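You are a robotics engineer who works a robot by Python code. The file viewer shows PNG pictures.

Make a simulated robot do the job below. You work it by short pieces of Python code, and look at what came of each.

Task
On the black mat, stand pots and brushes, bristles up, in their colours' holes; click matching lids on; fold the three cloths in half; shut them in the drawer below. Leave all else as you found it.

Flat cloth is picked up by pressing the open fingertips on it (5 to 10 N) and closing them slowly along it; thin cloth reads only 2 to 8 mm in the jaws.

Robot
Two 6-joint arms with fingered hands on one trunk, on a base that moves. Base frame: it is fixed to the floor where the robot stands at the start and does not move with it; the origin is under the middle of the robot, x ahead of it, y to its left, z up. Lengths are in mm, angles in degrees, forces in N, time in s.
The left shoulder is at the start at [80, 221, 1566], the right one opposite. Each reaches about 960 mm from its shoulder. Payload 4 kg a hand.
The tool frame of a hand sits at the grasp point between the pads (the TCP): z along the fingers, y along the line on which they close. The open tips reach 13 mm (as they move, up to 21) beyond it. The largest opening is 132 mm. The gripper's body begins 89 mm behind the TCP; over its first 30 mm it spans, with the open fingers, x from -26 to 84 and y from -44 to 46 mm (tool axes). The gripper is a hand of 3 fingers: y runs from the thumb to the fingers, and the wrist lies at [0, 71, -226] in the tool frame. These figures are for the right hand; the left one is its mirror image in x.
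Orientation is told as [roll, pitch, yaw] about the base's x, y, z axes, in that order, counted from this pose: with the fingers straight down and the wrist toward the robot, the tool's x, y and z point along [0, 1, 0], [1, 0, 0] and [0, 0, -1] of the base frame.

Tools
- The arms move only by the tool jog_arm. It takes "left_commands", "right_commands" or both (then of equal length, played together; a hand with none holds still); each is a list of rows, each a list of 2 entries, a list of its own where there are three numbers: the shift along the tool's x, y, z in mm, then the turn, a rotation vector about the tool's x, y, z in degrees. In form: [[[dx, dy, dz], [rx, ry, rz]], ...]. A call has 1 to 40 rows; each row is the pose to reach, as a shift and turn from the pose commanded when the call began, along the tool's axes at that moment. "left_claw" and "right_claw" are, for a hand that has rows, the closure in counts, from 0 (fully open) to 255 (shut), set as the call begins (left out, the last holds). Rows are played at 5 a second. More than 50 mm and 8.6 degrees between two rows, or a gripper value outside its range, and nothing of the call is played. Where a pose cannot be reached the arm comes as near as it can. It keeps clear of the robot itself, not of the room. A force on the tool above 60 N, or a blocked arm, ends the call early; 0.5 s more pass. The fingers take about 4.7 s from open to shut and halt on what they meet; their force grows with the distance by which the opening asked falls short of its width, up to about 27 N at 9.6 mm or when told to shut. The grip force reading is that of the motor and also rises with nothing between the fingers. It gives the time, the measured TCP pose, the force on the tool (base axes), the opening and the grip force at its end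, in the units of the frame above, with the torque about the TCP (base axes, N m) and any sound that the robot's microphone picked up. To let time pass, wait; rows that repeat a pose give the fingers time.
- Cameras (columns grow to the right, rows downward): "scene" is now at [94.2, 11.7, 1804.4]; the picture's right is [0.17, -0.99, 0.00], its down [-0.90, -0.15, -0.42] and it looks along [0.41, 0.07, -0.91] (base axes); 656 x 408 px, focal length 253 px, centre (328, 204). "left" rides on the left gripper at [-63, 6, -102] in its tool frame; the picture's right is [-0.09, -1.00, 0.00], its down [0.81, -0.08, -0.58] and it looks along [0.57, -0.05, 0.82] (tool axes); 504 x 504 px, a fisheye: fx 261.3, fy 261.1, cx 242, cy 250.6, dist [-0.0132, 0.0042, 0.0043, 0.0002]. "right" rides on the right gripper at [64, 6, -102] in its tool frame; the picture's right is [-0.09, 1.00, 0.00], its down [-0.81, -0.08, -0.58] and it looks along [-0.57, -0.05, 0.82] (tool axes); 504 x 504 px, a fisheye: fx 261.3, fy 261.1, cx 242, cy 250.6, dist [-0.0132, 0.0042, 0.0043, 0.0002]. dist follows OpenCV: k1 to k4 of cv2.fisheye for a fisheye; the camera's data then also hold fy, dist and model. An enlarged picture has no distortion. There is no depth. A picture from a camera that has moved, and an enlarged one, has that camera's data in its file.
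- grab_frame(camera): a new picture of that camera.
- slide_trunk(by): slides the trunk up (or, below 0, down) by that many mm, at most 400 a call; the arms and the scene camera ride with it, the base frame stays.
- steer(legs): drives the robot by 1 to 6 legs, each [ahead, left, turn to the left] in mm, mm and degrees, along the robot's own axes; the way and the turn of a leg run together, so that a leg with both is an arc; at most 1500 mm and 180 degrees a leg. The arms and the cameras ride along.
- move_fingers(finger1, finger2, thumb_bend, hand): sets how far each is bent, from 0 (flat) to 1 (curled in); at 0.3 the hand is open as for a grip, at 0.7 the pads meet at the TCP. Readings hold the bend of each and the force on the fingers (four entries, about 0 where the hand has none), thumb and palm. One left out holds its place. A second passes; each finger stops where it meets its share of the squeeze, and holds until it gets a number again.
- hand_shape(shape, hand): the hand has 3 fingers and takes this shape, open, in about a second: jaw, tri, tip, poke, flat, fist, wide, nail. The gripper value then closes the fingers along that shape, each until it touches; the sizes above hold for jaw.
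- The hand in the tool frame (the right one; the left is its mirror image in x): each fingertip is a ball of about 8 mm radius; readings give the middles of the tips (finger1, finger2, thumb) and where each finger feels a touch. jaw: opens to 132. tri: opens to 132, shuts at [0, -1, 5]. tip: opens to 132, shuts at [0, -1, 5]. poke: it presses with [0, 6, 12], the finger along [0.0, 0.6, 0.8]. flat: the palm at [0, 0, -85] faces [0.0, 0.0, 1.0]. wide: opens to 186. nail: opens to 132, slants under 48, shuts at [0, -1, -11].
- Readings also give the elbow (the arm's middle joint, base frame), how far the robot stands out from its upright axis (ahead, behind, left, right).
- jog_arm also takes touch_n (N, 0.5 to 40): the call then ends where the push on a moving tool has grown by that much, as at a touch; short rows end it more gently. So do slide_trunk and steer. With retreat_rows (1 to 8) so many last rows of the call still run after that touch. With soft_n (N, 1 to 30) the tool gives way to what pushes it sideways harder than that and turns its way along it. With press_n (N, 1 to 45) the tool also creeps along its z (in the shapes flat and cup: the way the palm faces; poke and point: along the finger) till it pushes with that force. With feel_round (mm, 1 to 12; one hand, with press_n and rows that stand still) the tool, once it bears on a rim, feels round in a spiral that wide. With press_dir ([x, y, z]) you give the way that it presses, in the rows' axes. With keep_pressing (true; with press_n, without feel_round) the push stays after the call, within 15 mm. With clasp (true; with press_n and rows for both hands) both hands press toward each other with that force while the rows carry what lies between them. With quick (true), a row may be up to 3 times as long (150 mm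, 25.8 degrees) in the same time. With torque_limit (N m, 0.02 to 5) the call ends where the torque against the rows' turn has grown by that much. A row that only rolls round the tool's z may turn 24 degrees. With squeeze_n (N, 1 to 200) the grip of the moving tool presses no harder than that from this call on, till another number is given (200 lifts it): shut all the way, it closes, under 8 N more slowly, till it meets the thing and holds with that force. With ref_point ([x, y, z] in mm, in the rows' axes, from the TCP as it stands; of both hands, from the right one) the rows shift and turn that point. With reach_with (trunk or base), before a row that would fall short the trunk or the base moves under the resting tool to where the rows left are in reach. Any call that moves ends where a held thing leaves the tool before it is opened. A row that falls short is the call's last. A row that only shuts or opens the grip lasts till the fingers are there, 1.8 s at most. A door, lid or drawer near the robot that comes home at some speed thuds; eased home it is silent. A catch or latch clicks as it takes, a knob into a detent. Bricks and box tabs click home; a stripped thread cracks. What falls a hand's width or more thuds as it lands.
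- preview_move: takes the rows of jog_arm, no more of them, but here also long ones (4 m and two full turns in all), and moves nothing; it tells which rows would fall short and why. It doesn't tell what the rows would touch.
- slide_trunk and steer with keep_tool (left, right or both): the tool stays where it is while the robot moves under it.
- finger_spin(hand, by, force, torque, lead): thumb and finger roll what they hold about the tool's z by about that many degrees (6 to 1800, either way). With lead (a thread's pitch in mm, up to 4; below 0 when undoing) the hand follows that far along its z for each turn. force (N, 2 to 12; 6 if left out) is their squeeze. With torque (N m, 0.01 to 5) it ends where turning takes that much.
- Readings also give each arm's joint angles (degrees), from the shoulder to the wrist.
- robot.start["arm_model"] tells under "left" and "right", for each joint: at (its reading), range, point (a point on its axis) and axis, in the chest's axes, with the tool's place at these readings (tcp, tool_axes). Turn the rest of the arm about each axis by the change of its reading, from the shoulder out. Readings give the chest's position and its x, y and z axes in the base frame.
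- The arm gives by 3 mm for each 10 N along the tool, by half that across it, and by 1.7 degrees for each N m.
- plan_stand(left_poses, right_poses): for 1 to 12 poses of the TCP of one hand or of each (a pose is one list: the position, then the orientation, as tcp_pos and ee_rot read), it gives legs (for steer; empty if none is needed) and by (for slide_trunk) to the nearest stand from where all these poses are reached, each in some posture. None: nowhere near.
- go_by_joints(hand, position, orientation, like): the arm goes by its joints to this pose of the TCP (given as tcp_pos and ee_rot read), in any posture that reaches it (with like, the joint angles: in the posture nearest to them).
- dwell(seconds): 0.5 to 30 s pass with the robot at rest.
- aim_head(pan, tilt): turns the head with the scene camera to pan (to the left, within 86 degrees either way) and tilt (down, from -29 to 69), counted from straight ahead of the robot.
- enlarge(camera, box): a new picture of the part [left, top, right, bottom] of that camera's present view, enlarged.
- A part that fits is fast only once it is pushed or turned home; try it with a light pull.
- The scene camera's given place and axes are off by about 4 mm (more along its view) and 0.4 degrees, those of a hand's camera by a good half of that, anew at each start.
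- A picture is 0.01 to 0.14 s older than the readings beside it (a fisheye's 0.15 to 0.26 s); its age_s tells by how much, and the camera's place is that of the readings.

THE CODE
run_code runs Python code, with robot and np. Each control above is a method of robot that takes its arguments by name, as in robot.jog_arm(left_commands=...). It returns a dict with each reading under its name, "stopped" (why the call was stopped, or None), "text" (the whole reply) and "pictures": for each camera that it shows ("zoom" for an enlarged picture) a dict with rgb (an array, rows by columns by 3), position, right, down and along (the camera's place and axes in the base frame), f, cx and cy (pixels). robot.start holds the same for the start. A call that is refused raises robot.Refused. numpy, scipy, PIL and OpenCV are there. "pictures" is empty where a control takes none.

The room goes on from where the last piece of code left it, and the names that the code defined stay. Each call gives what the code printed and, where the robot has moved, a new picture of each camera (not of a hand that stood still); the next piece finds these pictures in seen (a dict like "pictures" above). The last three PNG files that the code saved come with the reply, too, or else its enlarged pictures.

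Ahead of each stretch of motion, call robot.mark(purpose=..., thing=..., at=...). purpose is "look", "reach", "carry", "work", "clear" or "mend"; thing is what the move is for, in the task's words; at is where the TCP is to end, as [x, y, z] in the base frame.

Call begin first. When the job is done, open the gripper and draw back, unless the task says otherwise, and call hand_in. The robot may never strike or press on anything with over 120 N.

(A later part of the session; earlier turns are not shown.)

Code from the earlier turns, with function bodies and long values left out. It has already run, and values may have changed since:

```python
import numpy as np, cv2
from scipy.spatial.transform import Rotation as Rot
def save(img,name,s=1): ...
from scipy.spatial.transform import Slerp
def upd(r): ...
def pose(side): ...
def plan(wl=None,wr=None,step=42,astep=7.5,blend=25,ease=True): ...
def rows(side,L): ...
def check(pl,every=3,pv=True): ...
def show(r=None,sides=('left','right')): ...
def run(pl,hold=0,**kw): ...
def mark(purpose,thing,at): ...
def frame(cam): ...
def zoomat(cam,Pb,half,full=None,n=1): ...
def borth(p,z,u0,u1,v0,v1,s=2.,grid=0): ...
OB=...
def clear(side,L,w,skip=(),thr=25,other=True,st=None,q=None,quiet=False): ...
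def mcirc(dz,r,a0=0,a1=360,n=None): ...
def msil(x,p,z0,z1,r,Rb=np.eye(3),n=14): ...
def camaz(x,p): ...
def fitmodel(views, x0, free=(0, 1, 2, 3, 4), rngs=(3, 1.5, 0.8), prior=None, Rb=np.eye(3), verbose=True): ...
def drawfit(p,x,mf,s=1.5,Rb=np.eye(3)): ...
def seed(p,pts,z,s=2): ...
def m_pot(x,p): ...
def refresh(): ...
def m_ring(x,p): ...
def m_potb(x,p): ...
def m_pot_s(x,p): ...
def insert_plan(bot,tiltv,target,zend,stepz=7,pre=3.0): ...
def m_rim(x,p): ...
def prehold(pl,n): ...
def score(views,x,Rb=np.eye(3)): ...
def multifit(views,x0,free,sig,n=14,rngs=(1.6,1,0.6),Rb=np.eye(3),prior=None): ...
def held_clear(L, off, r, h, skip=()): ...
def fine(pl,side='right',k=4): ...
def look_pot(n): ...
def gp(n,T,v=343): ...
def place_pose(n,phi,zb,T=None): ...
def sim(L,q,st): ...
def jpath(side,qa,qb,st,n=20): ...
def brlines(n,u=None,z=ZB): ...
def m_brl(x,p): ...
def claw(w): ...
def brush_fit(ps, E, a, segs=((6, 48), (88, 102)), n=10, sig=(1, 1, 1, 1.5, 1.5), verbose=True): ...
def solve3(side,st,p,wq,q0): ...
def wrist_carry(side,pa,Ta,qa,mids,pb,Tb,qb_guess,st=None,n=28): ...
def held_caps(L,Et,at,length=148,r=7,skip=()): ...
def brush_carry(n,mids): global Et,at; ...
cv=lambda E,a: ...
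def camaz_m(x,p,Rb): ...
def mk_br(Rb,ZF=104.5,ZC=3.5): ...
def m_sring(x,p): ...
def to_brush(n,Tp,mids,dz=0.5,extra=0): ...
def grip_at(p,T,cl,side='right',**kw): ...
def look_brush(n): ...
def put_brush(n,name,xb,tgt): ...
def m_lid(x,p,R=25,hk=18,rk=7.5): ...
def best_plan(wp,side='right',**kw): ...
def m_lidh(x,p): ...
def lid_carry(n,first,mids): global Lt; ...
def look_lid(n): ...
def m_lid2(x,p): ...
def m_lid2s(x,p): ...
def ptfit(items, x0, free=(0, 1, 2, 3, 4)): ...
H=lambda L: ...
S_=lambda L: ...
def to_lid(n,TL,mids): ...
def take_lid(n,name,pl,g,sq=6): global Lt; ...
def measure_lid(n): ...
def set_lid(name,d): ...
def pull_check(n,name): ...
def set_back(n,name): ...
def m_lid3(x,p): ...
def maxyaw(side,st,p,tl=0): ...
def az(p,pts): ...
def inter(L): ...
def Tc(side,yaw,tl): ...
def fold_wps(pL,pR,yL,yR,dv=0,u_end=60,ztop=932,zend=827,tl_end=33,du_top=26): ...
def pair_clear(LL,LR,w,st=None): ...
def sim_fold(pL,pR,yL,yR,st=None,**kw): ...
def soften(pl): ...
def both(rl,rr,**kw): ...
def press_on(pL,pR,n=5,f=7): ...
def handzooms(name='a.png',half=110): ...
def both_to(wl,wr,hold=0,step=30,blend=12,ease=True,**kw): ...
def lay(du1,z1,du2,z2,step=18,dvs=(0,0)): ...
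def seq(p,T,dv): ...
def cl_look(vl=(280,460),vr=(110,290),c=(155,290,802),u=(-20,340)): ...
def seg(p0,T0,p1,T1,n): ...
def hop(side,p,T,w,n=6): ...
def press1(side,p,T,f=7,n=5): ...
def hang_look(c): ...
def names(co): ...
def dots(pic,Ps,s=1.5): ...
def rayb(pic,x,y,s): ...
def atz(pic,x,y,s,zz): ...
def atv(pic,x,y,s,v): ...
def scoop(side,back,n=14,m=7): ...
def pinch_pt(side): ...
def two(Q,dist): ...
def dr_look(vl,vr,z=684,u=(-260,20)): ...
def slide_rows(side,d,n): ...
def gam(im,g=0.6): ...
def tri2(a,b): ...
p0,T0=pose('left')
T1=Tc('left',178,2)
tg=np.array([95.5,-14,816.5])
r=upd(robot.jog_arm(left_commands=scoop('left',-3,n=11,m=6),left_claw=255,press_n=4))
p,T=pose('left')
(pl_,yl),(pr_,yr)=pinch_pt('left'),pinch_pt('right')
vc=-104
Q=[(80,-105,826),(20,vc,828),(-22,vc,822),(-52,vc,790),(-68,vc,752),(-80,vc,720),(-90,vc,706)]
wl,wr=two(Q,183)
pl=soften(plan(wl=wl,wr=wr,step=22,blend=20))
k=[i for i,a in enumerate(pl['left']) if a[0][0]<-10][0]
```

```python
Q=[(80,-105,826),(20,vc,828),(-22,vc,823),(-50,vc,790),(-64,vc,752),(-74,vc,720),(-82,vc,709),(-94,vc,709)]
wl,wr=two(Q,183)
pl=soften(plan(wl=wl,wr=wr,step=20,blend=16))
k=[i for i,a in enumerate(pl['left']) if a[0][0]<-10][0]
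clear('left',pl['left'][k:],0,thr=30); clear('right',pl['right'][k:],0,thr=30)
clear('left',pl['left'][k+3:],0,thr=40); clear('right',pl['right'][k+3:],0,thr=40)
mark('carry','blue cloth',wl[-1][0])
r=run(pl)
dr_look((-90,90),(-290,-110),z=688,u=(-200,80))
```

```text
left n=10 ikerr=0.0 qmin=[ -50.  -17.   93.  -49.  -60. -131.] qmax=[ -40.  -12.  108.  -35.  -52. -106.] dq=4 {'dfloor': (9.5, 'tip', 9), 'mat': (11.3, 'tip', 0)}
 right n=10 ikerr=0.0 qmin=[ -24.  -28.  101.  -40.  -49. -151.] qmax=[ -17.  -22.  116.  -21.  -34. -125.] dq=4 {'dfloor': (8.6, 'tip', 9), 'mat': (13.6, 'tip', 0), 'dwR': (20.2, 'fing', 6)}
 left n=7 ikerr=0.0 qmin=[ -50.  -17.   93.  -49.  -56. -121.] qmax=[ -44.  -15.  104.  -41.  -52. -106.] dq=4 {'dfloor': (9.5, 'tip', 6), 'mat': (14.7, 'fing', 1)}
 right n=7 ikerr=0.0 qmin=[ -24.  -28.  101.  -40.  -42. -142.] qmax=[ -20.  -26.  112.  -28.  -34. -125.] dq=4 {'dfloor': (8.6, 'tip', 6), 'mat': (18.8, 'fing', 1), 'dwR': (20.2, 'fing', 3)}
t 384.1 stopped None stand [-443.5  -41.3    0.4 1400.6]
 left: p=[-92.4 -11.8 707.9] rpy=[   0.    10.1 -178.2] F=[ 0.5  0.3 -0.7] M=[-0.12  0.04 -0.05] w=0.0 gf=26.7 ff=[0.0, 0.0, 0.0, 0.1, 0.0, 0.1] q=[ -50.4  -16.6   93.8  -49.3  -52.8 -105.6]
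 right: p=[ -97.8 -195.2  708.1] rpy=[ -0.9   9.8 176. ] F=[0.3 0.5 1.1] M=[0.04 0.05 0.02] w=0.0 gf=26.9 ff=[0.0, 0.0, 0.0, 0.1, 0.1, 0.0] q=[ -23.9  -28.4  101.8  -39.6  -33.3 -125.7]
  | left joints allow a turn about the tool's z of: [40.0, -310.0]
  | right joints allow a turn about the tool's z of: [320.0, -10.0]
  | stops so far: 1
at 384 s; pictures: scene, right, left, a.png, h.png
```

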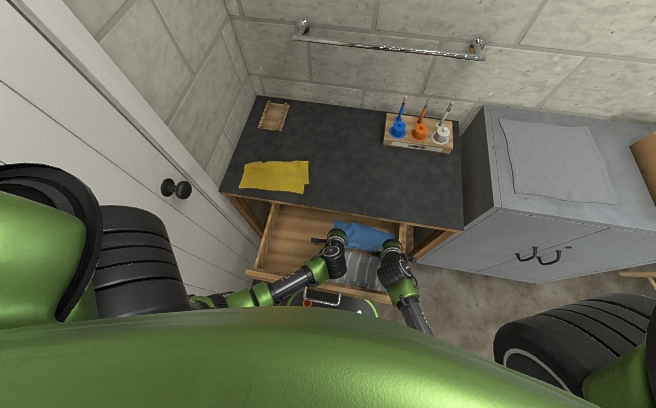

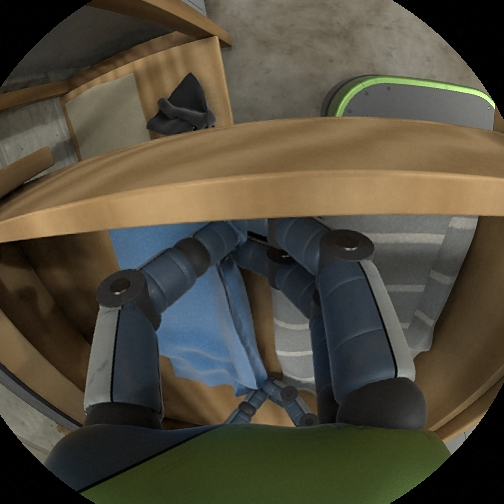

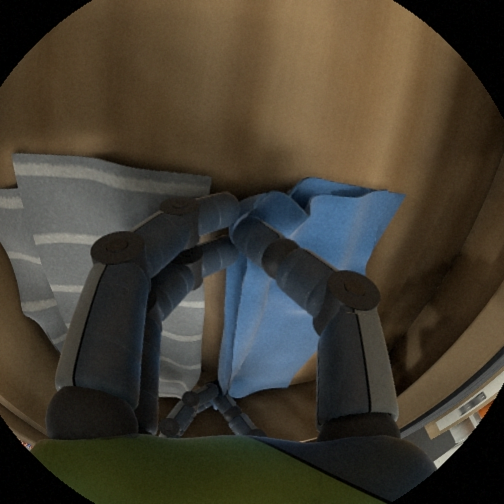

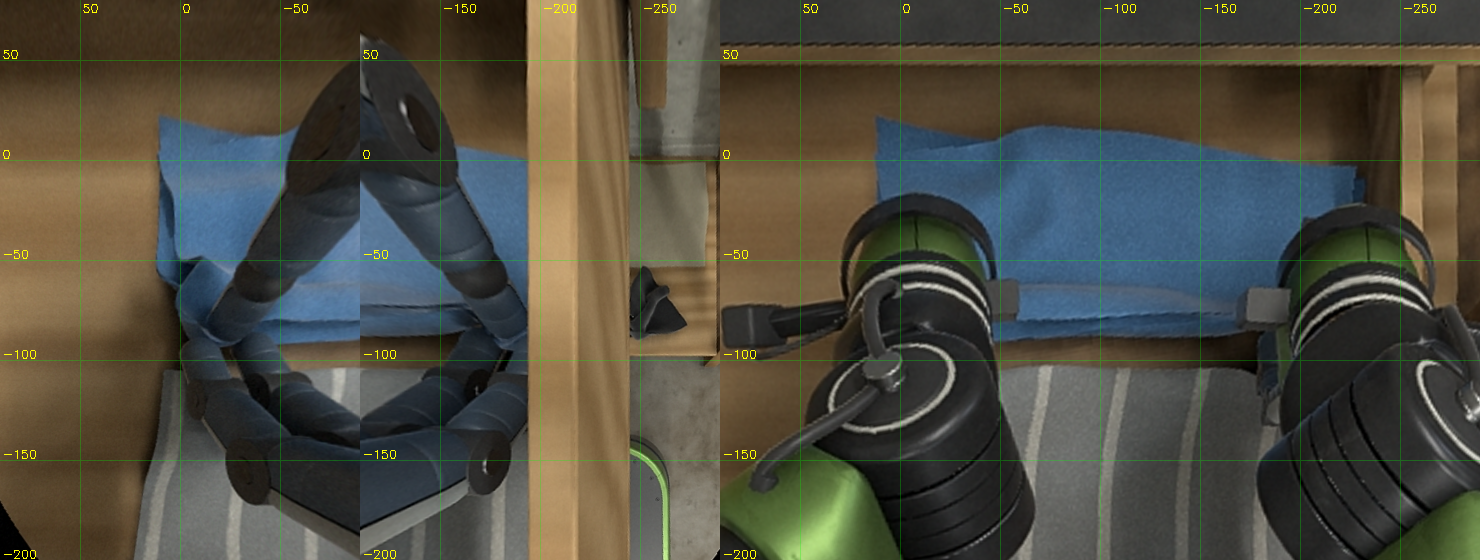

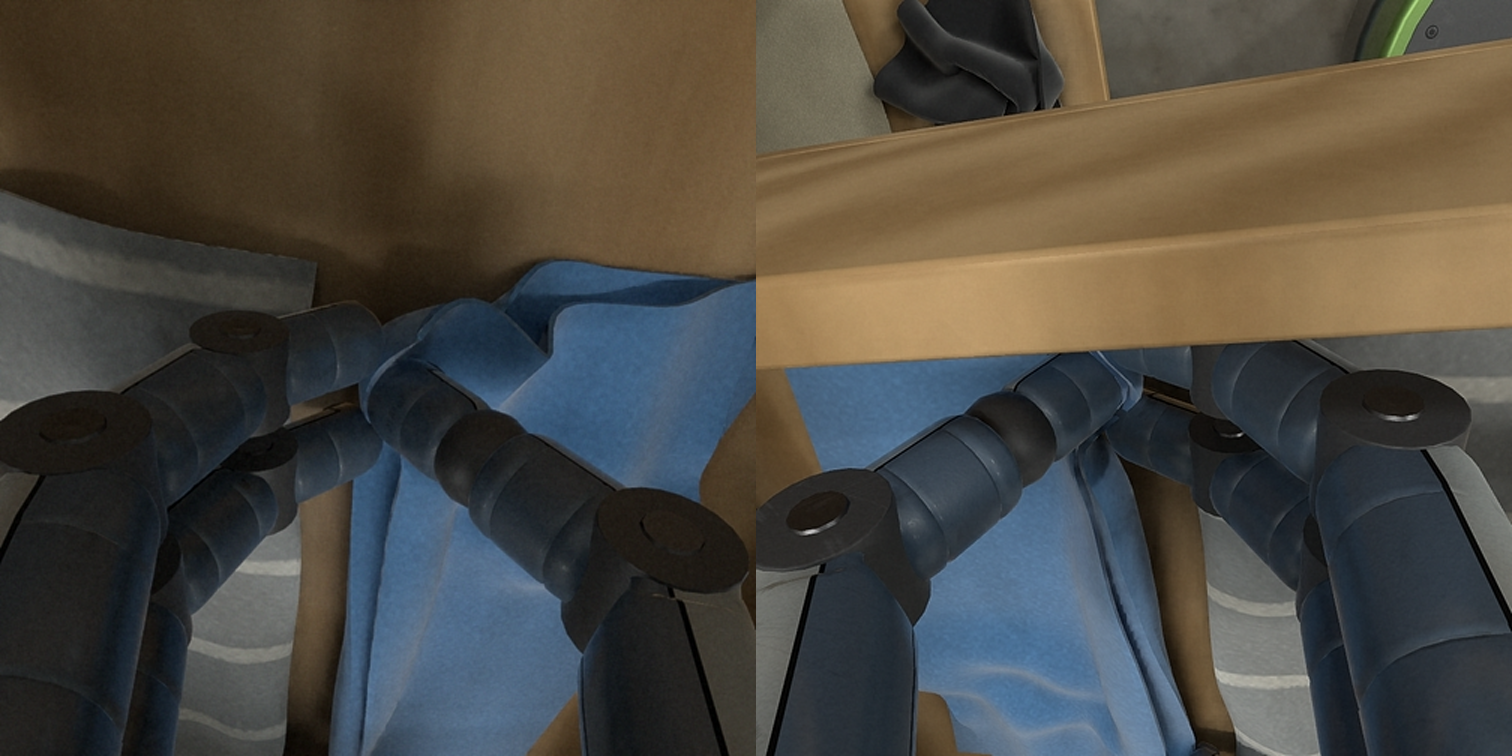

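```python
pL,TL0=pose('left'); pR,TR0=pose('right')
TL1=Tc('left',178,2); TR1=Tc('right',176,0)
sL=Slerp([0,1],Rot.from_matrix([TL0,TL1])); sR=Slerp([0,1],Rot.from_matrix([TR0,TR1]))
ts=[.15,.35,.55,.75,.9,1,1,1,1,1,1,1,1]
dL=[(0,0,0),(0,0,0.5),(0,0,1),(0,0,1.5),(0,0,2),(0,0,3),(0,0,6),(-1,0,14),(-2,1,32),(-3,4,60),(-3,9,92),(0,15,120),(3,18,132)]
dR=[(-1,0,0),(-4,0,0),(-9,0,0.5),(-16,0,1),(-24,0,1),(-32,0,1),(-37,0,4),(-38,0,14),(-35,1,32),(-28,5,60),(-18,12,92),(-8,22,120),(-3,27,132)]
LL=[(pL+np.array(d,float),sL(t).as_matrix()) for d,t in zip(dL,ts)]; LR=[(pR+np.array(d,float),sR(t).as_matrix()) for d,t in zip(dR,ts)]
clear('left',LL,28,thr=30); clear('right',LR,28,thr=30); pair_clear(LL,LR,28)
mark('clear','blue cloth',LL[-1][0])
r=both(rows('left',LL),rows('right',LR),left_claw=claw(28),right_claw=claw(28))
dr_look((-110,90),(-260,-100),z=688,u=(-250,60))
```

```text
left n=13 ikerr=0.0 qmin=[ -49.  -18.   94.  -47.  -71. -135.] qmax=[ -42.  -14.  119.  -29.  -53. -108.] dq=6 {'dfloor': (6.3, 'tip', 0)}
 right n=13 ikerr=0.0 qmin=[ -27.  -30.  102.  -36.  -66. -146.] qmax=[ -23.  -25.  125.  -21.  -35. -129.] dq=6 {'dfloor': (6.5, 'tip', 0), 'dwR': (20.5, 'fing', 0)}
 pair (np.float64(38.9), 'wrist', 'wrist', 12)
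t 387.2 stopped None stand [-443.3  -41.3    0.4 1400.6]
 left: p=[-88.9   7.  839.8] rpy=[   0.3    1.7 -178.1] F=[-0.1  0.3 -0.8] M=[-0.06 -0.05 -0.01] w=27.4 gf=0.0 ff=[0.0, 0.0, 0.1, 0.0, 0.0, 0.0] q=[ -41.6  -17.8  119.3  -28.7  -70.8 -134.7]
 right: p=[-101.2 -167.6  839.5] rpy=[  0.2   0.4 176. ] F=[-0.4 -0.2  0.1] M=[ 0.03 -0.06  0.01] w=28.4 gf=0.1 ff=[0.0, 0.0, 0.0, 0.0, 0.0, 0.0] q=[ -27.5  -25.9  125.3  -22.2  -65.2 -145.1]
  | left joints allow a turn about the tool's z of: [30.0, -70.0]
  | right joints allow a turn about the tool's z of: [70.0, -10.0]
  | stops so far: 1
at 387 s; pictures: scene, right, left, a.png, h.png
```

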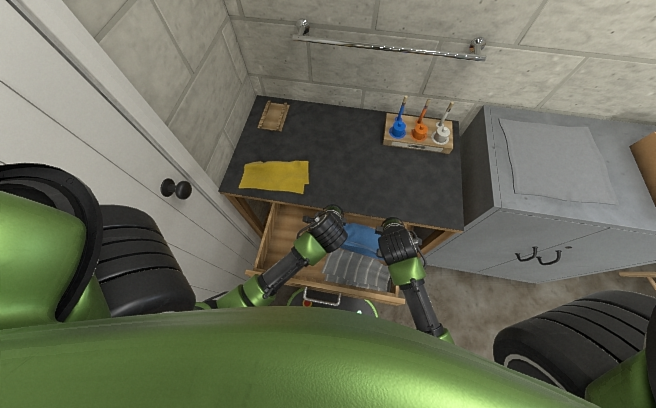

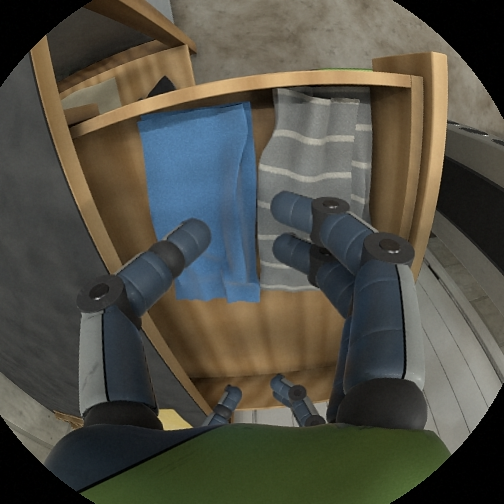

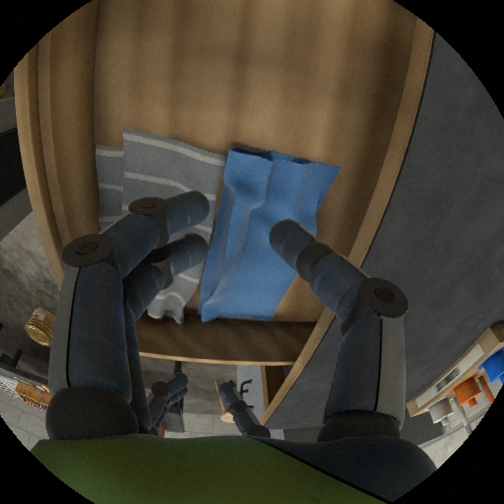

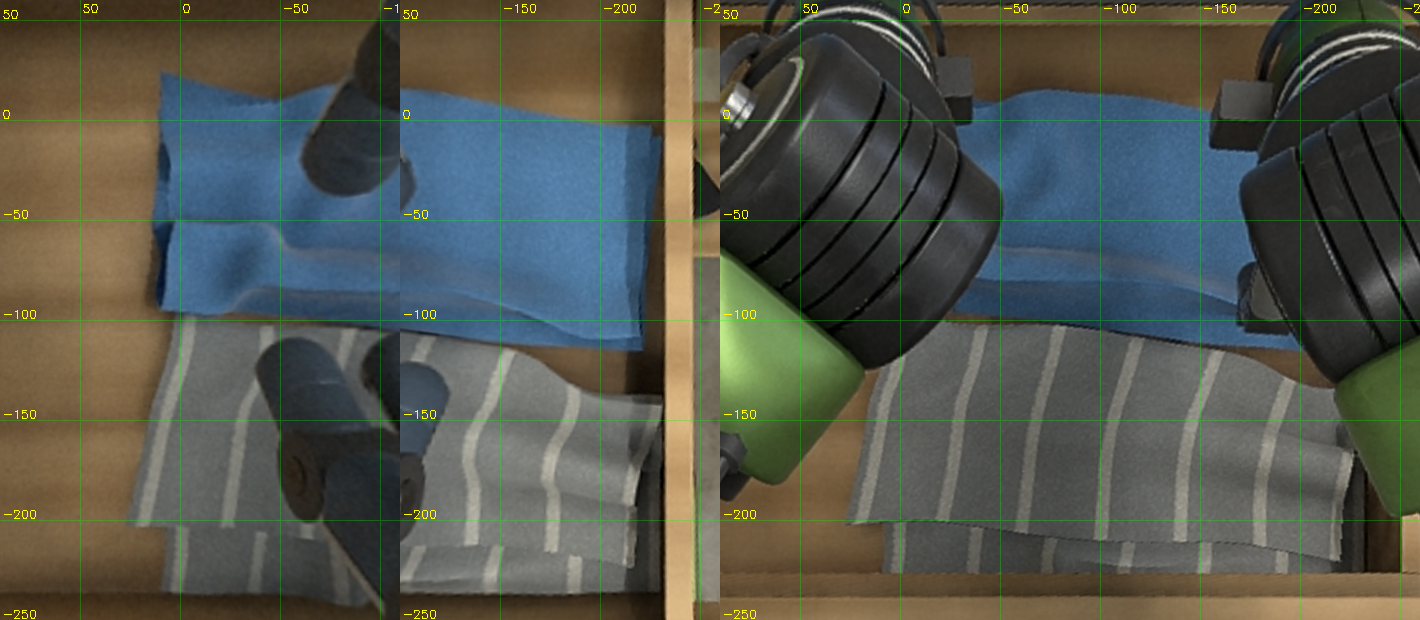

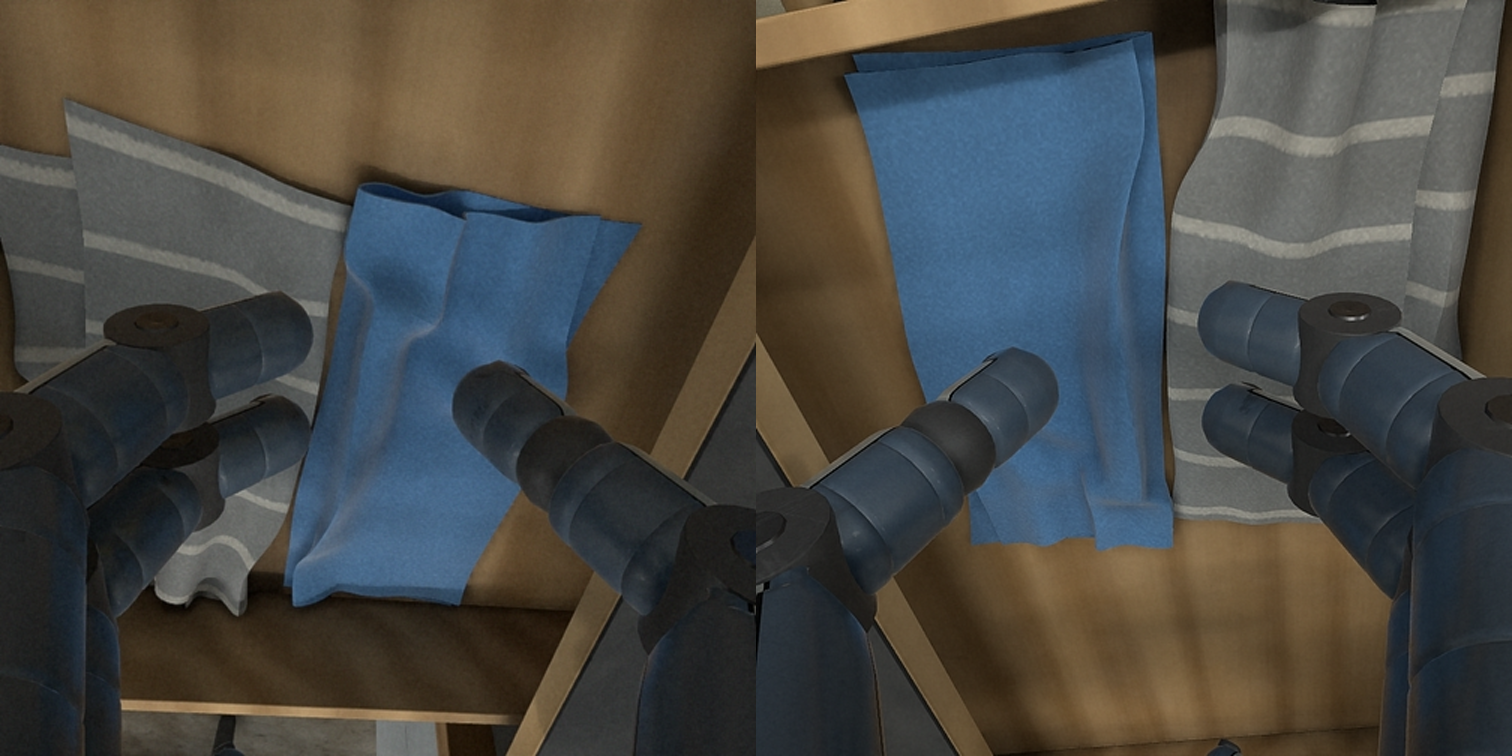

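```python
F=frame('left'); z=zoomat('left',(-190,-20,688),70,F,1); save(z['rgb'],'a.png',2)
F2=frame('right'); z2=zoomat('right',(-190,-170,688),80,F2,1); save(z2['rgb'],'c.png',2)
Fs=frame('scene'); zs=zoomat('scene',(-170,-100,690),45,Fs,1)
save(np.hstack([borth(z,687,-260,-90,-70,50,4.0,10),borth(zs,687,-260,-90,-240,50,4.0,10)]),'b.png')
```

```text
at 387 s; pictures: a.png, c.png, b.png
```

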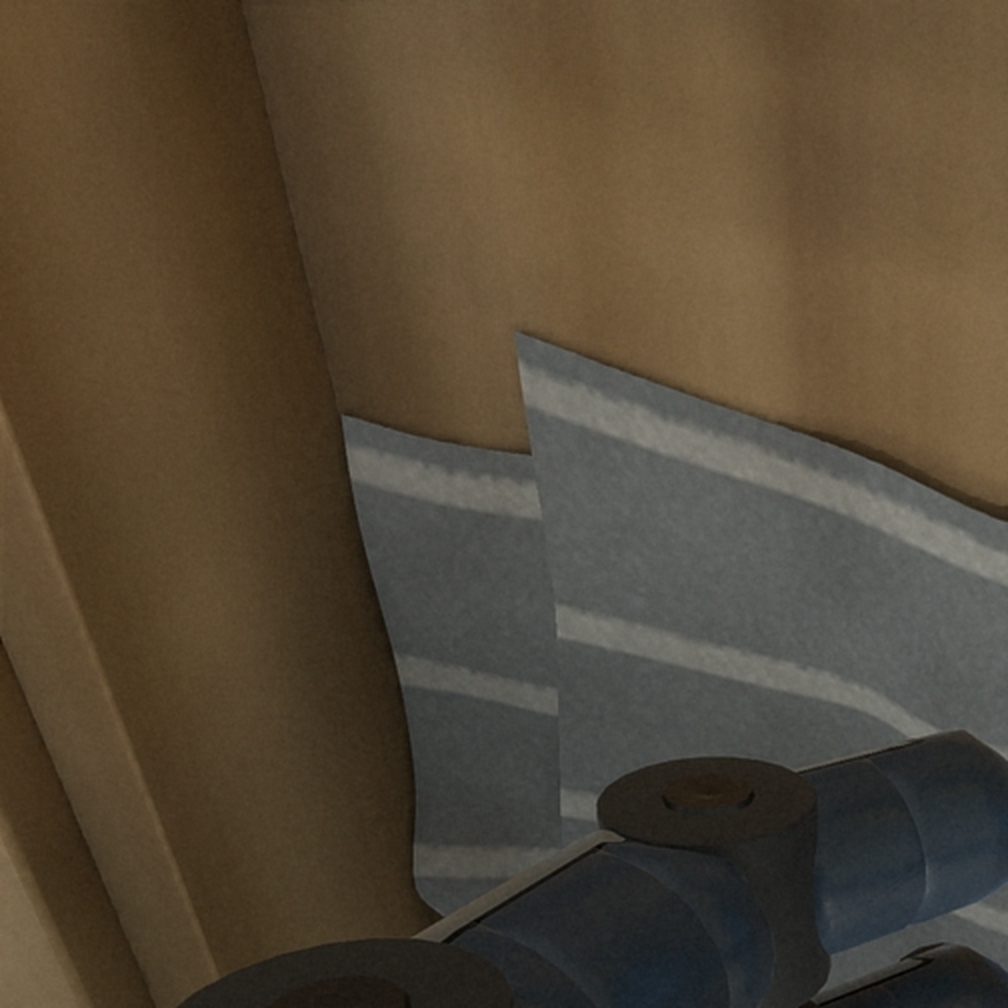

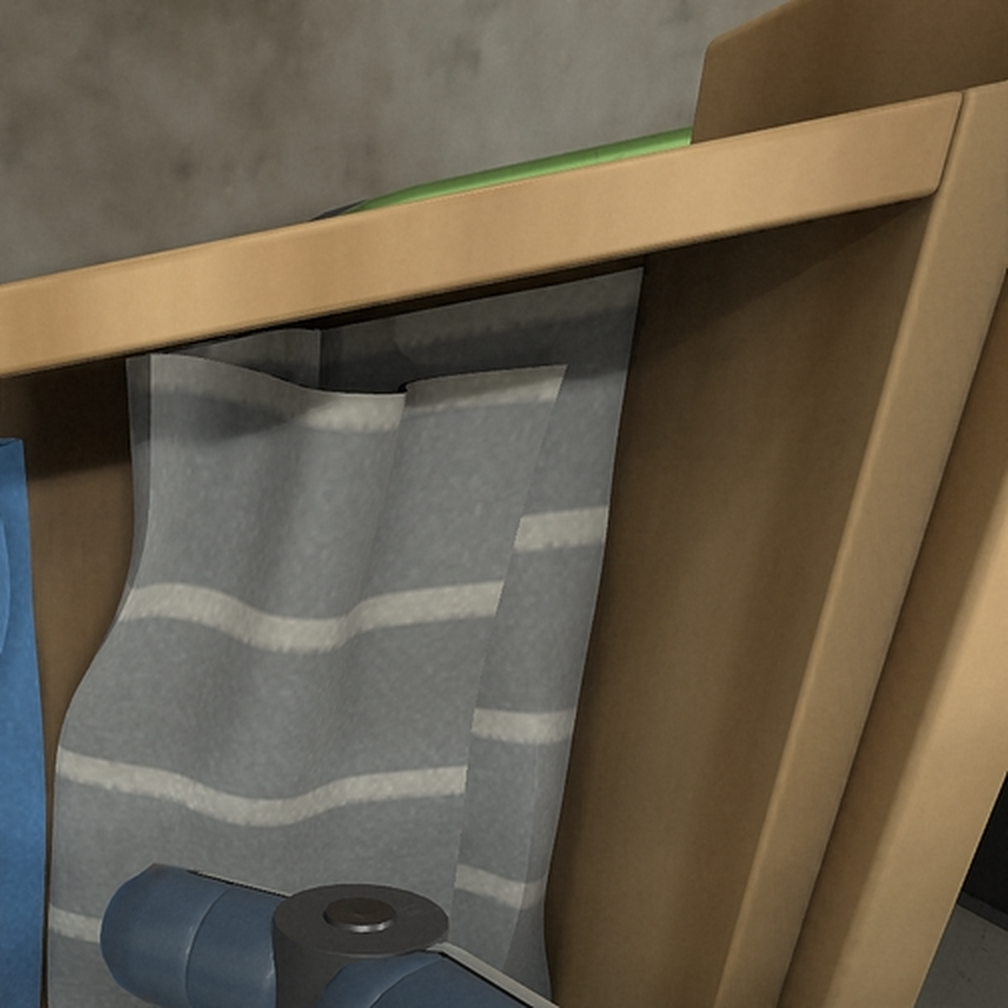

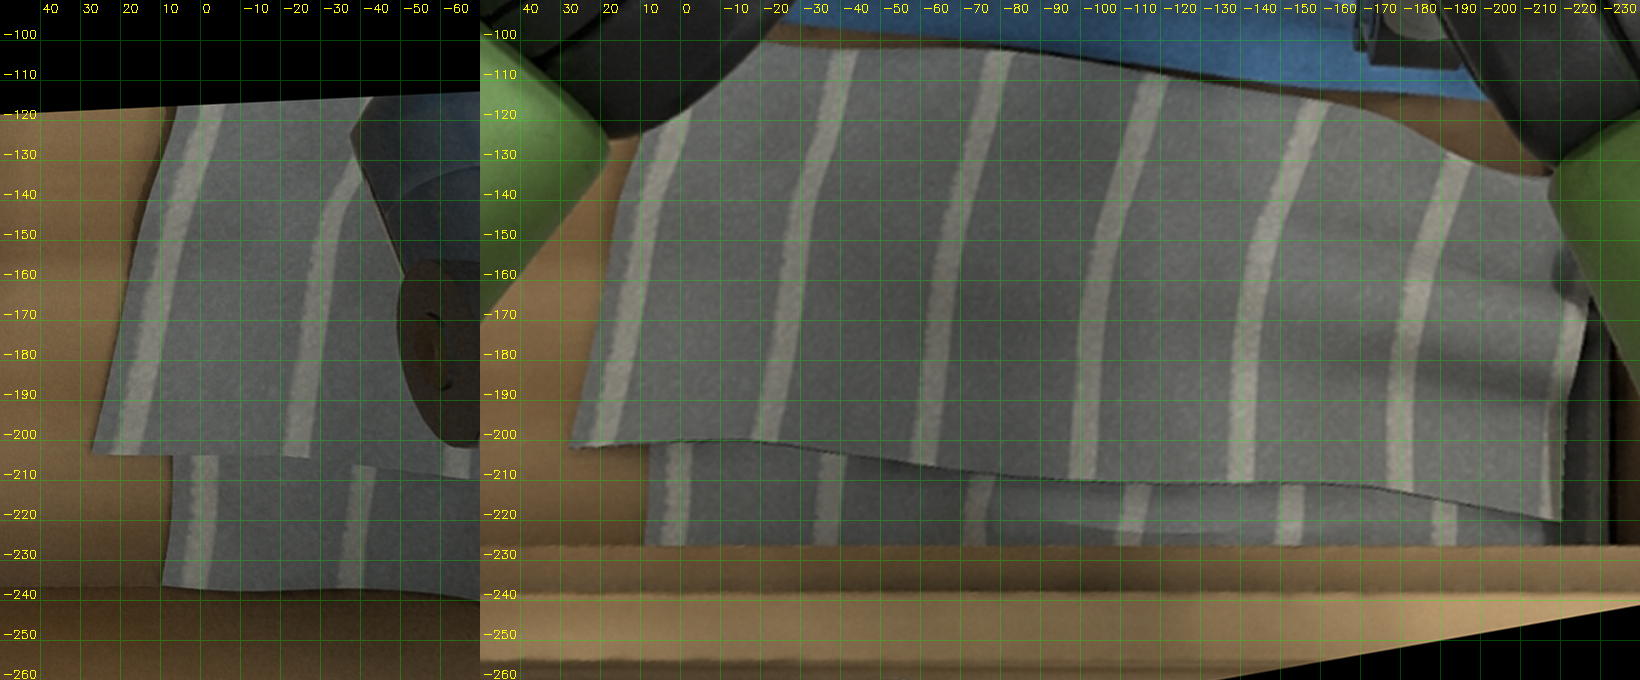

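```python
for tl_ in (-15,-20,-25,-30):
    T1=Tc('left',178,tl_); th=np.array([0.3,-8.5,4.0])
    a=np.array([-174,15.5,695.])-T1@th; b=a+[-31,-1,0]
    print(tl_,a.round(1)); clear('left',[(a+[0,0,60],T1),(a,T1),(b,T1),(b+[5,0,60],T1)],0,thr=30)
```

```text
-15 [-181.2   15.5  701.1]
 left n=4 ikerr=0.0 qmin=[ -49.  -24.   99.  -22.  -73. -132.] qmax=[ -44.  -19.  112.  -19.  -64. -122.] dq=12 {'dwF': (-16.7, 'fing', 2), 'dfront': (-10.4, 'fing', 2), 'dfloor': (0.9, 'tip', 2)}
-20 [-180.6   15.5  701.7]
 left n=4 ikerr=0.0 qmin=[ -46.  -22.   97.  -16.  -76. -136.] qmax=[ -40.  -17.  111.  -14.  -67. -128.] dq=12 {'dwF': (-12.8, 'fing', 2), 'dfront': (-4.2, 'fing', 2), 'dfloor': (0.9, 'tip', 1)}
-25 [-180.    15.5  702.2]
 left n=4 ikerr=0.0 qmin=[ -42.  -19.   95.  -11.  -80. -140.] qmax=[ -38.  -14.  109.  -10.  -70. -134.] dq=12 {'dwF': (-7.6, 'fing', 2), 'dfloor': (1.0, 'tip', 1), 'dfront': (2.2, 'fing', 2)}
-30 [-179.4   15.5  702.7]
 left n=4 ikerr=0.0 qmin=[ -39.  -17.   92.   -7.  -83. -143.] qmax=[ -35.  -12.  107.   -7.  -73. -138.] dq=12 {'dwF': (-1.8, 'fing', 2), 'dfloor': (1.1, 'tip', 2), 'dfront': (8.9, 'fing', 2)}
at 387 s; pictures: none, as the robot has not moved
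```

```python
def lean_u(T,a):  # hand body leans toward +u by a degrees
    return Rot.from_rotvec(np.radians(a)*np.array([0,1,0])).as_matrix()@T
tips0=np.array([[-12.2,6.5,5.],[12.2,6.5,5.],[0.3,-8.5,4.0]])
for yaw in (150,135,120,105,90):
  for ln,tl_ in ((20,0),(25,0),(15,-10),(10,-15),(5,-15)):
    T1=lean_u(Tc('left',yaw,tl_),ln); th=tips0[2]
    a=np.array([-174,15.5,695.])-T1@th; b=a+[-31,-1,0]
    print(yaw,ln,tl_,[(a+T1@t).round(0).tolist() for t in tips0[:2]],end=''); clear('left',[(a+[0,0,60],T1),(a,T1),(b,T1),(b+[5,0,60],T1)],0,thr=30)
```

```text
150 20 0 [[-192.0, 19.0, 701.0], [-181.0, -2.0, 696.0]] left n=4 ikerr=0.0 qmin=[ -50.  -16.   93.  -24.  -94. -110.] qmax=[ -45.  -12.  107.  -24.  -84. -101.] dq=12 {'dwF': (-12.0, 'fing', 2), 'dfront': (-2.4, 'fing', 2), 'dfloor': (1.0, 'tip', 2), 'other': (26.2, 'wrist', 3)}
150 25 0 [[-192.0, 19.0, 702.0], [-181.0, -2.0, 697.0]] left n=4 ikerr=0.0 qmin=[ -46.  -14.   90.  -21.  -96. -114.] qmax=[ -42.  -10.  104.  -21.  -86. -106.] dq=12 {'dwF': (-6.8, 'fing', 2), 'dfloor': (1.0, 'tip', 1), 'dfront': (4.0, 'fing', 2), 'other': (26.9, 'wrist', 3)}
150 15 -10 [[-192.0, 19.0, 702.0], [-181.0, -2.0, 697.0]] left n=4 ikerr=0.0 qmin=[ -46.  -14.   90.  -21.  -96. -114.] qmax=[ -42.  -10.  104.  -21.  -86. -106.] dq=12 {'dwF': (-6.8, 'fing', 2), 'dfloor': (1.0, 'tip', 1), 'dfront': (4.0, 'fing', 2), 'other': (26.9, 'wrist', 3)}
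150 10 -15 [[-192.0, 19.0, 702.0], [-181.0, -2.0, 697.0]] left n=4 ikerr=0.0 qmin=[ -46.  -14.   90.  -21.  -96. -114.] qmax=[ -42.  -10.  104.  -21.  -86. -106.] dq=12 {'dwF': (-6.8, 'fing', 2), 'dfloor': (1.0, 'tip', 1), 'dfront': (4.0, 'fing', 2), 'other': (26.9, 'wrist', 3)}
150 5 -15 [[-192.0, 19.0, 701.0], [-181.0, -2.0, 696.0]] left n=4 ikerr=0.0 qmin=[ -50.  -16.   93.  -24.  -94. -110.] qmax=[ -45.  -12.  107.  -24.  -84. -101.] dq=12 {'dwF': (-12.0, 'fing', 2), 'dfront': (-2.4, 'fing', 2), 'dfloor': (1.0, 'tip', 2), 'other': (26.2, 'wrist', 3)}
135 20 0 [[-193.0, 14.0, 701.0], [-176.0, -4.0, 695.0]] left n=4 ikerr=0.0 qmin=[ -50.  -13.   89.  -27. -104.  -98.] qmax=[-45.  -9. 103. -25. -93. -89.] dq=12 {'dwF': (-7.1, 'fing', 2), 'dfloor': (1.0, 'tip', 2), 'dfront': (3.8, 'fing', 2), 'other': (13.5, 'wrist', 3)}
135 25 0 [[-192.0, 14.0, 702.0], [-176.0, -4.0, 695.0]] left n=4 ikerr=0.0 qmin=[ -47.  -11.   86.  -24. -105. -102.] qmax=[-43.  -7. 101. -22. -95. -94.] dq=12 {'dwF': (-2.0, 'fing', 2), 'dfloor': (1.0, 'tip', 1), 'dfront': (9.9, 'fing', 2), 'other': (16.5, 'wrist', 3)}
135 15 -10 [[-192.0, 14.0, 702.0], [-176.0, -4.0, 695.0]] left n=4 ikerr=0.0 qmin=[ -47.  -11.   86.  -24. -105. -102.] qmax=[-43.  -7. 101. -22. -95. -94.] dq=12 {'dwF': (-2.0, 'fing', 2), 'dfloor': (1.0, 'tip', 1), 'dfront': (9.9, 'fing', 2), 'other': (16.5, 'wrist', 3)}
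135 10 -15 [[-192.0, 14.0, 702.0], [-176.0, -4.0, 695.0]] left n=4 ikerr=0.0 qmin=[ -47.  -11.   86.  -24. -105. -102.] qmax=[-43.  -7. 101. -22. -95. -94.] dq=12 {'dwF': (-2.0, 'fing', 2), 'dfloor': (1.0, 'tip', 1), 'dfront': (9.9, 'fing', 2), 'other': (16.5, 'wrist', 3)}
135 5 -15 [[-193.0, 14.0, 701.0], [-176.0, -4.0, 695.0]] left n=4 ikerr=0.0 qmin=[ -50.  -13.   89.  -27. -104.  -98.] qmax=[-45.  -9. 103. -25. -93. -89.] dq=12 {'dwF': (-7.1, 'fing', 2), 'dfloor': (1.0, 'tip', 2), 'dfront': (3.8, 'fing', 2), 'other': (13.5, 'wrist', 3)}
120 20 0 [[-192.0, 9.0, 700.0], [-172.0, -3.0, 693.0]] left n=4 ikerr=0.0 qmin=[ -49.  -10.   85.  -27. -112.  -86.] qmax=[ -45.   -6.  100.  -24. -102.  -78.] dq=12 {'dfloor': (0.1, 'tip', 1), 'dwF': (0.7, 'fing', 2), 'other': (6.9, 'wrist', 3), 'dfront': (12.7, 'fing', 2)}
120 25 0 [[-191.0, 9.0, 702.0], [-172.0, -3.0, 693.0]] left n=4 ikerr=0.0 qmin=[ -47.   -8.   82.  -25. -114.  -90.] qmax=[ -43.   -3.   97.  -22. -103.  -82.] dq=12 {'dfloor': (-0.0, 'tip', 2), 'dwF': (3.9, 'tip', 2), 'other': (7.6, 'wrist', 0), 'dfront': (15.9, 'tip', 2)}
120 15 -10 [[-191.0, 9.0, 702.0], [-172.0, -3.0, 693.0]] left n=4 ikerr=0.0 qmin=[ -47.   -8.   82.  -25. -114.  -90.] qmax=[ -43.   -3.   97.  -22. -103.  -82.] dq=12 {'dfloor': (-0.0, 'tip', 2), 'dwF': (3.9, 'tip', 2), 'other': (7.6, 'wrist', 0), 'dfront': (15.9, 'tip', 2)}
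120 10 -15 [[-191.0, 9.0, 702.0], [-172.0, -3.0, 693.0]] left n=4 ikerr=0.0 qmin=[ -47.   -8.   82.  -25. -114.  -90.] qmax=[ -43.   -3.   97.  -22. -103.  -82.] dq=12 {'dfloor': (-0.0, 'tip', 2), 'dwF': (3.9, 'tip', 2), 'other': (7.6, 'wrist', 0), 'dfront': (15.9, 'tip', 2)}
120 5 -15 [[-192.0, 9.0, 700.0], [-172.0, -3.0, 693.0]] left n=4 ikerr=0.0 qmin=[ -49.  -10.   85.  -27. -112.  -86.] qmax=[ -45.   -6.  100.  -24. -102.  -78.] dq=12 {'dfloor': (0.1, 'tip', 1), 'dwF': (0.7, 'fing', 2), 'other': (6.9, 'wrist', 3), 'dfront': (12.7, 'fing', 2)}
105 20 0 [[-189.0, 4.0, 700.0], [-167.0, -2.0, 691.0]] left n=4 ikerr=18.5 qmin=[ -48.  -10.   81.  -25. -115.  -76.] qmax=[ -43.   -3.   97.  -21. -110.  -66.] dq=14 {'dfloor': (-1.6, 'tip', 2), 'other': (-0.1, 'wrist', 0), 'dwF': (6.5, 'tip', 2), 'dfront': (18.5, 'tip', 2)}
105 25 0 [[-189.0, 4.0, 701.0], [-168.0, -2.0, 691.0]] left n=4 ikerr=24.1 qmin=[ -46.   -8.   77.  -23. -115.  -79.] qmax=[ -41.   -0.   95.  -20. -111.  -70.] dq=14 {'dfloor': (-2.2, 'tip', 1), 'other': (0.2, 'wrist', 3), 'dwF': (6.9, 'tip', 2), 'dfront': (18.9, 'tip', 2)}
105 15 -10 [[-189.0, 4.0, 701.0], [-168.0, -2.0, 691.0]] left n=4 ikerr=24.1 qmin=[ -46.   -8.   77.  -23. -115.  -79.] qmax=[ -41.   -0.   95.  -20. -111.  -70.] dq=14 {'dfloor': (-2.2, 'tip', 1), 'other': (0.2, 'wrist', 3), 'dwF': (6.9, 'tip', 2), 'dfront': (18.9, 'tip', 2)}
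105 10 -15 [[-189.0, 4.0, 701.0], [-168.0, -2.0, 691.0]] left n=4 ikerr=24.1 qmin=[ -46.   -8.   77.  -23. -115.  -79.] qmax=[ -41.   -0.   95.  -20. -111.  -70.] dq=14 {'dfloor': (-2.2, 'tip', 1), 'other': (0.2, 'wrist', 3), 'dwF': (6.9, 'tip', 2), 'dfront': (18.9, 'tip', 2)}
105 5 -15 [[-189.0, 4.0, 700.0], [-167.0, -2.0, 691.0]] left n=4 ikerr=18.5 qmin=[ -48.  -10.   81.  -25. -115.  -76.] qmax=[ -43.   -3.   97.  -21. -110.  -66.] dq=14 {'dfloor': (-1.6, 'tip', 2), 'other': (-0.1, 'wrist', 0), 'dwF': (6.5, 'tip', 2), 'dfront': (18.5, 'tip', 2)}
90 20 0 [[-186.0, 0.0, 698.0], [-163.0, 1.0, 690.0]] left n=4 ikerr=43.1 qmin=[ -45.  -10.   76.  -20. -115.  -64.] qmax=[ -40.    0.   96.  -17. -115.  -55.] dq=16 {'dfloor': (-3.2, 'tip', 2), 'other': (-2.3, 'wrist', 3), 'dwF': (10.1, 'tip', 2), 'dfront': (22.1, 'tip', 2)}
90 25 0 [[-186.0, 0.0, 699.0], [-164.0, 1.0, 689.0]] left n=4 ikerr=49.9 qmin=[ -43.   -9.   72.  -19. -115.  -68.] qmax=[ -38.    3.   93.  -16. -115.  -59.] dq=17 {'dfloor': (-4.2, 'tip', 1), 'other': (-0.6, 'wrist', 3), 'dwF': (10.4, 'tip', 2), 'dfront': (22.4, 'tip', 2)}
90 15 -10 [[-186.0, 0.0, 699.0], [-164.0, 1.0, 689.0]] left n=4 ikerr=49.9 qmin=[ -43.   -9.   72.  -19. -115.  -68.] qmax=[ -38.    3.   93.  -16. -115.  -59.] dq=17 {'dfloor': (-4.2, 'tip', 1), 'other': (-0.6, 'wrist', 3), 'dwF': (10.4, 'tip', 2), 'dfront': (22.4, 'tip', 2)}
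90 10 -15 [[-186.0, 0.0, 699.0], [-164.0, 1.0, 689.0]] left n=4 ikerr=49.9 qmin=[ -43.   -9.   72.  -19. -115.  -68.] qmax=[ -38.    3.   93.  -16. -115.  -59.] dq=17 {'dfloor': (-4.2, 'tip', 1), 'other': (-0.6, 'wrist', 3), 'dwF': (10.4, 'tip', 2), 'dfront': (22.4, 'tip', 2)}
90 5 -15 [[-186.0, 0.0, 698.0], [-163.0, 0.0, 690.0]] left n=4 ikerr=43.1 qmin=[ -45.  -10.   76.  -20. -115.  -64.] qmax=[ -40.    0.   96.  -17. -115.  -55.] dq=16 {'dfloor': (-3.2, 'tip', 2), 'other': (-2.3, 'wrist', 3), 'dwF': (10.1, 'tip', 2), 'dfront': (22.1, 'tip', 2)}
at 387 s; pictures: none, as the robot has not moved
```

```python
p0,T0=pose('left'); T1=Tc('left',178,-25); th=tips0[2]
a=np.array([-160,14,695.])-T1@th; b=a+[-29,-1,0]
pl=soften(plan(wl=[(a+[14,0,55],T1),(a+[0,0,5],T1)],step=28,blend=20))
clear('left',pl['left']+[(a,T1),(b,T1),(b+[10,0,60],T1)],4,thr=30); clear('left',pl['left'][:5],28,thr=30); print(len(pl['left']))
mark('mend','striped cloth',a)
r=run(pl,left_claw=claw(3))
p,T=pose('left'); print([ (p+T@np.array(f)).round(1) for f in r['left_fingertips']])
F=frame('left'); z=zoomat('left',(-170,10,688),110,F,1); save(z['rgb'],'a.png',2); save(borth(F,687,-250,-90,-60,60,4.0,10),'b.png')
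```

```text
left n=11 ikerr=0.0 qmin=[ -40.  -17.   94.  -25.  -80. -142.] qmax=[ -35.  -13.  117.  -10.  -70. -136.] dq=11 {'dfloor': (0.2, 'tip', 9), 'dwF': (7.7, 'fing', 9), 'dfront': (17.7, 'fing', 9)}
 left n=5 ikerr=0.0 qmin=[ -40.  -17.  100.  -25.  -78. -142.] qmax=[ -35.  -13.  117.  -10.  -72. -136.] dq=5 {}
8
t 389.3 stopped None stand [-443.2  -41.3    0.4 1400.6]
 left: p=[-165.9   13.4  706.8] rpy=[  -1.   -24.7 -177.5] F=[ 1.  -0.3  0.6] M=[0.06 0.14 0.  ] w=3.3 gf=0.0 ff=[0.0, 0.1, 0.0, 0.0, 0.0, 0.1] q=[ -36.8  -13.2   95.2  -10.8  -70.7 -139. ]
  | left joints allow a turn about the tool's z of: [20.0, -80.0]
  | stops so far: 1
[array([-177.6,   25.9,  706.9]), array([-176.9,    0.7,  706.4]), array([-157.2,   14.3,  698.7])]
at 389 s; pictures: scene, left, a.png, b.png
```

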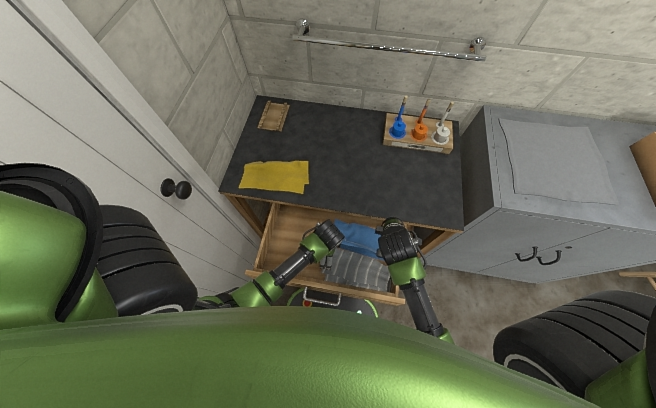

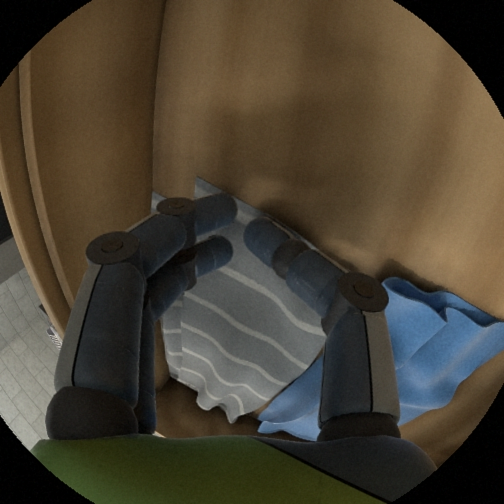

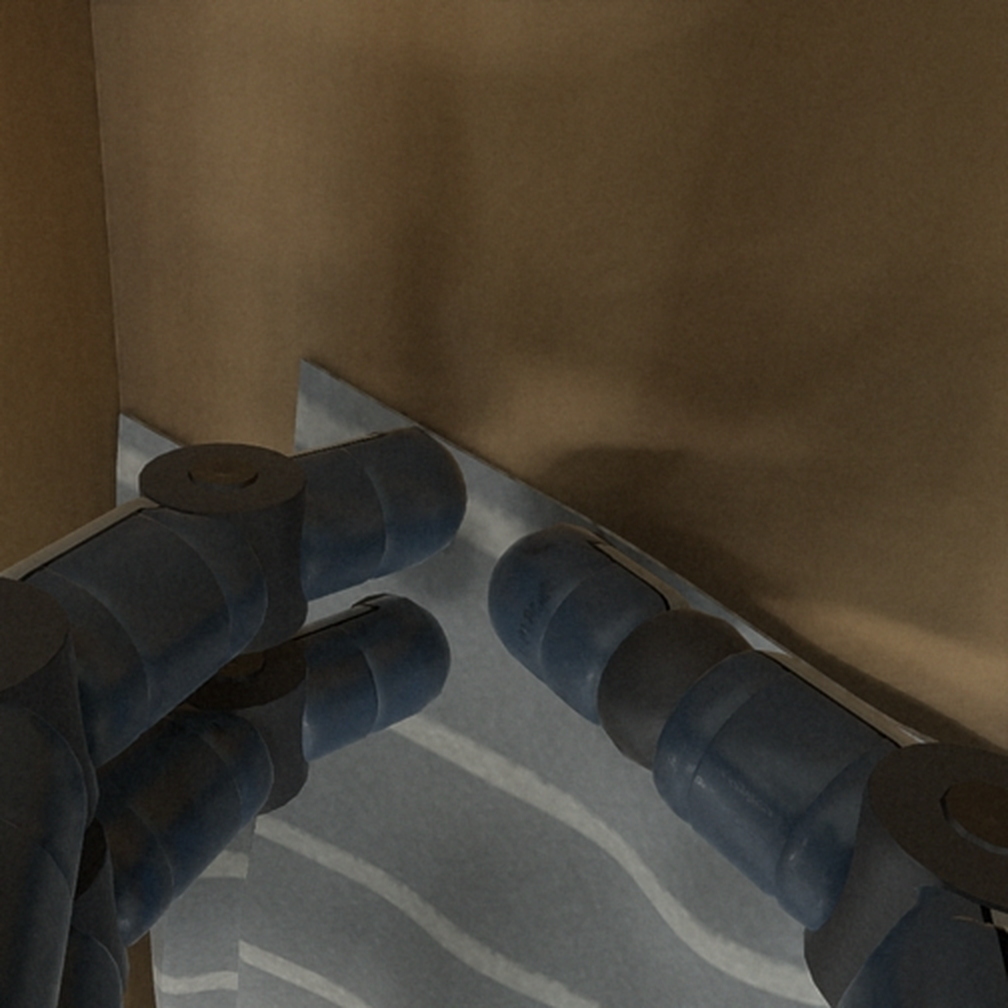

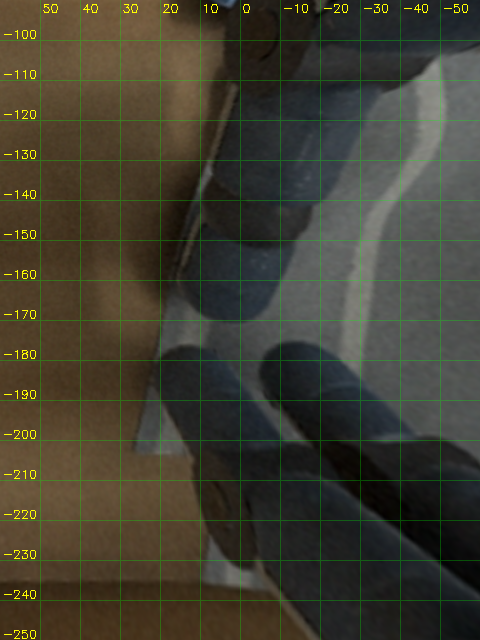

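```python
p0,T0=pose('left')
mark('mend','striped cloth',p0+[-30,0,-4])
L=[(p0+[-2,0,-3],T0),(p0+[-2,0,-4],T0),(p0+[-2,0,-4],T0),(p0+[-2,0,-4],T0)]+[(p0+[-2-28*t,-0.5*t,-4],T0) for t in [0.08,0.2,0.35,0.5,0.65,0.8,0.92,1.0]]
r=upd(robot.jog_arm(left_commands=rows('left',L),press_n=3,press_dir=(T0.T@np.array([0,0,-1.])).tolist())); show(r)
p,T=pose('left'); print([ (p+T@np.array(f)).round(1) for f in r['left_fingertips']])
F=frame('left'); z=zoomat('left',(-190,10,688),110,F,1); save(z['rgb'],'a.png',2)
Fs=frame('scene'); zs=zoomat('scene',(-170,-100,690),45,Fs,1)
save(np.hstack([borth(F,687,-260,-90,-70,50,4.0,10),borth(zs,687,-260,-90,-240,50,4.0,10)]),'b.png')
```

```text
t 392.3 stopped None stand [-443.4  -41.3    0.4 1400.6]
 left: p=[-194.9   12.8  704.3] rpy=[  -0.9  -24.6 -177.4] F=[ 2.7 -0.9  3.6] M=[ 0.14  0.22 -0.04] w=4.0 gf=0.0 ff=[0.0, 0.1, 0.0, 0.1, 0.1, 0.1] q=[ -40.7  -16.5   97.4  -11.7  -70.3 -134.7]
 right: p=[-101.2 -167.7  839.3] rpy=[  0.2   0.4 176. ] F=[-0.4  0.2 -0.4] M=[-0.03 -0.08 -0.01] w=28.4 gf=0.0 ff=[0.1, 0.0, 0.0, 0.0, 0.0, 0.0] q=[ -27.4  -25.9  125.2  -22.2  -65.2 -145.2]
  | left joints allow a turn about the tool's z of: [20.0, -70.0]
  | stops so far: 1
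[array([-206.7,   25.2,  704.4]), array([-205.9,    0. ,  703.9]), array([-186.2,   13.6,  696.2])]
at 392 s; pictures: scene, left, a.png, b.png
```

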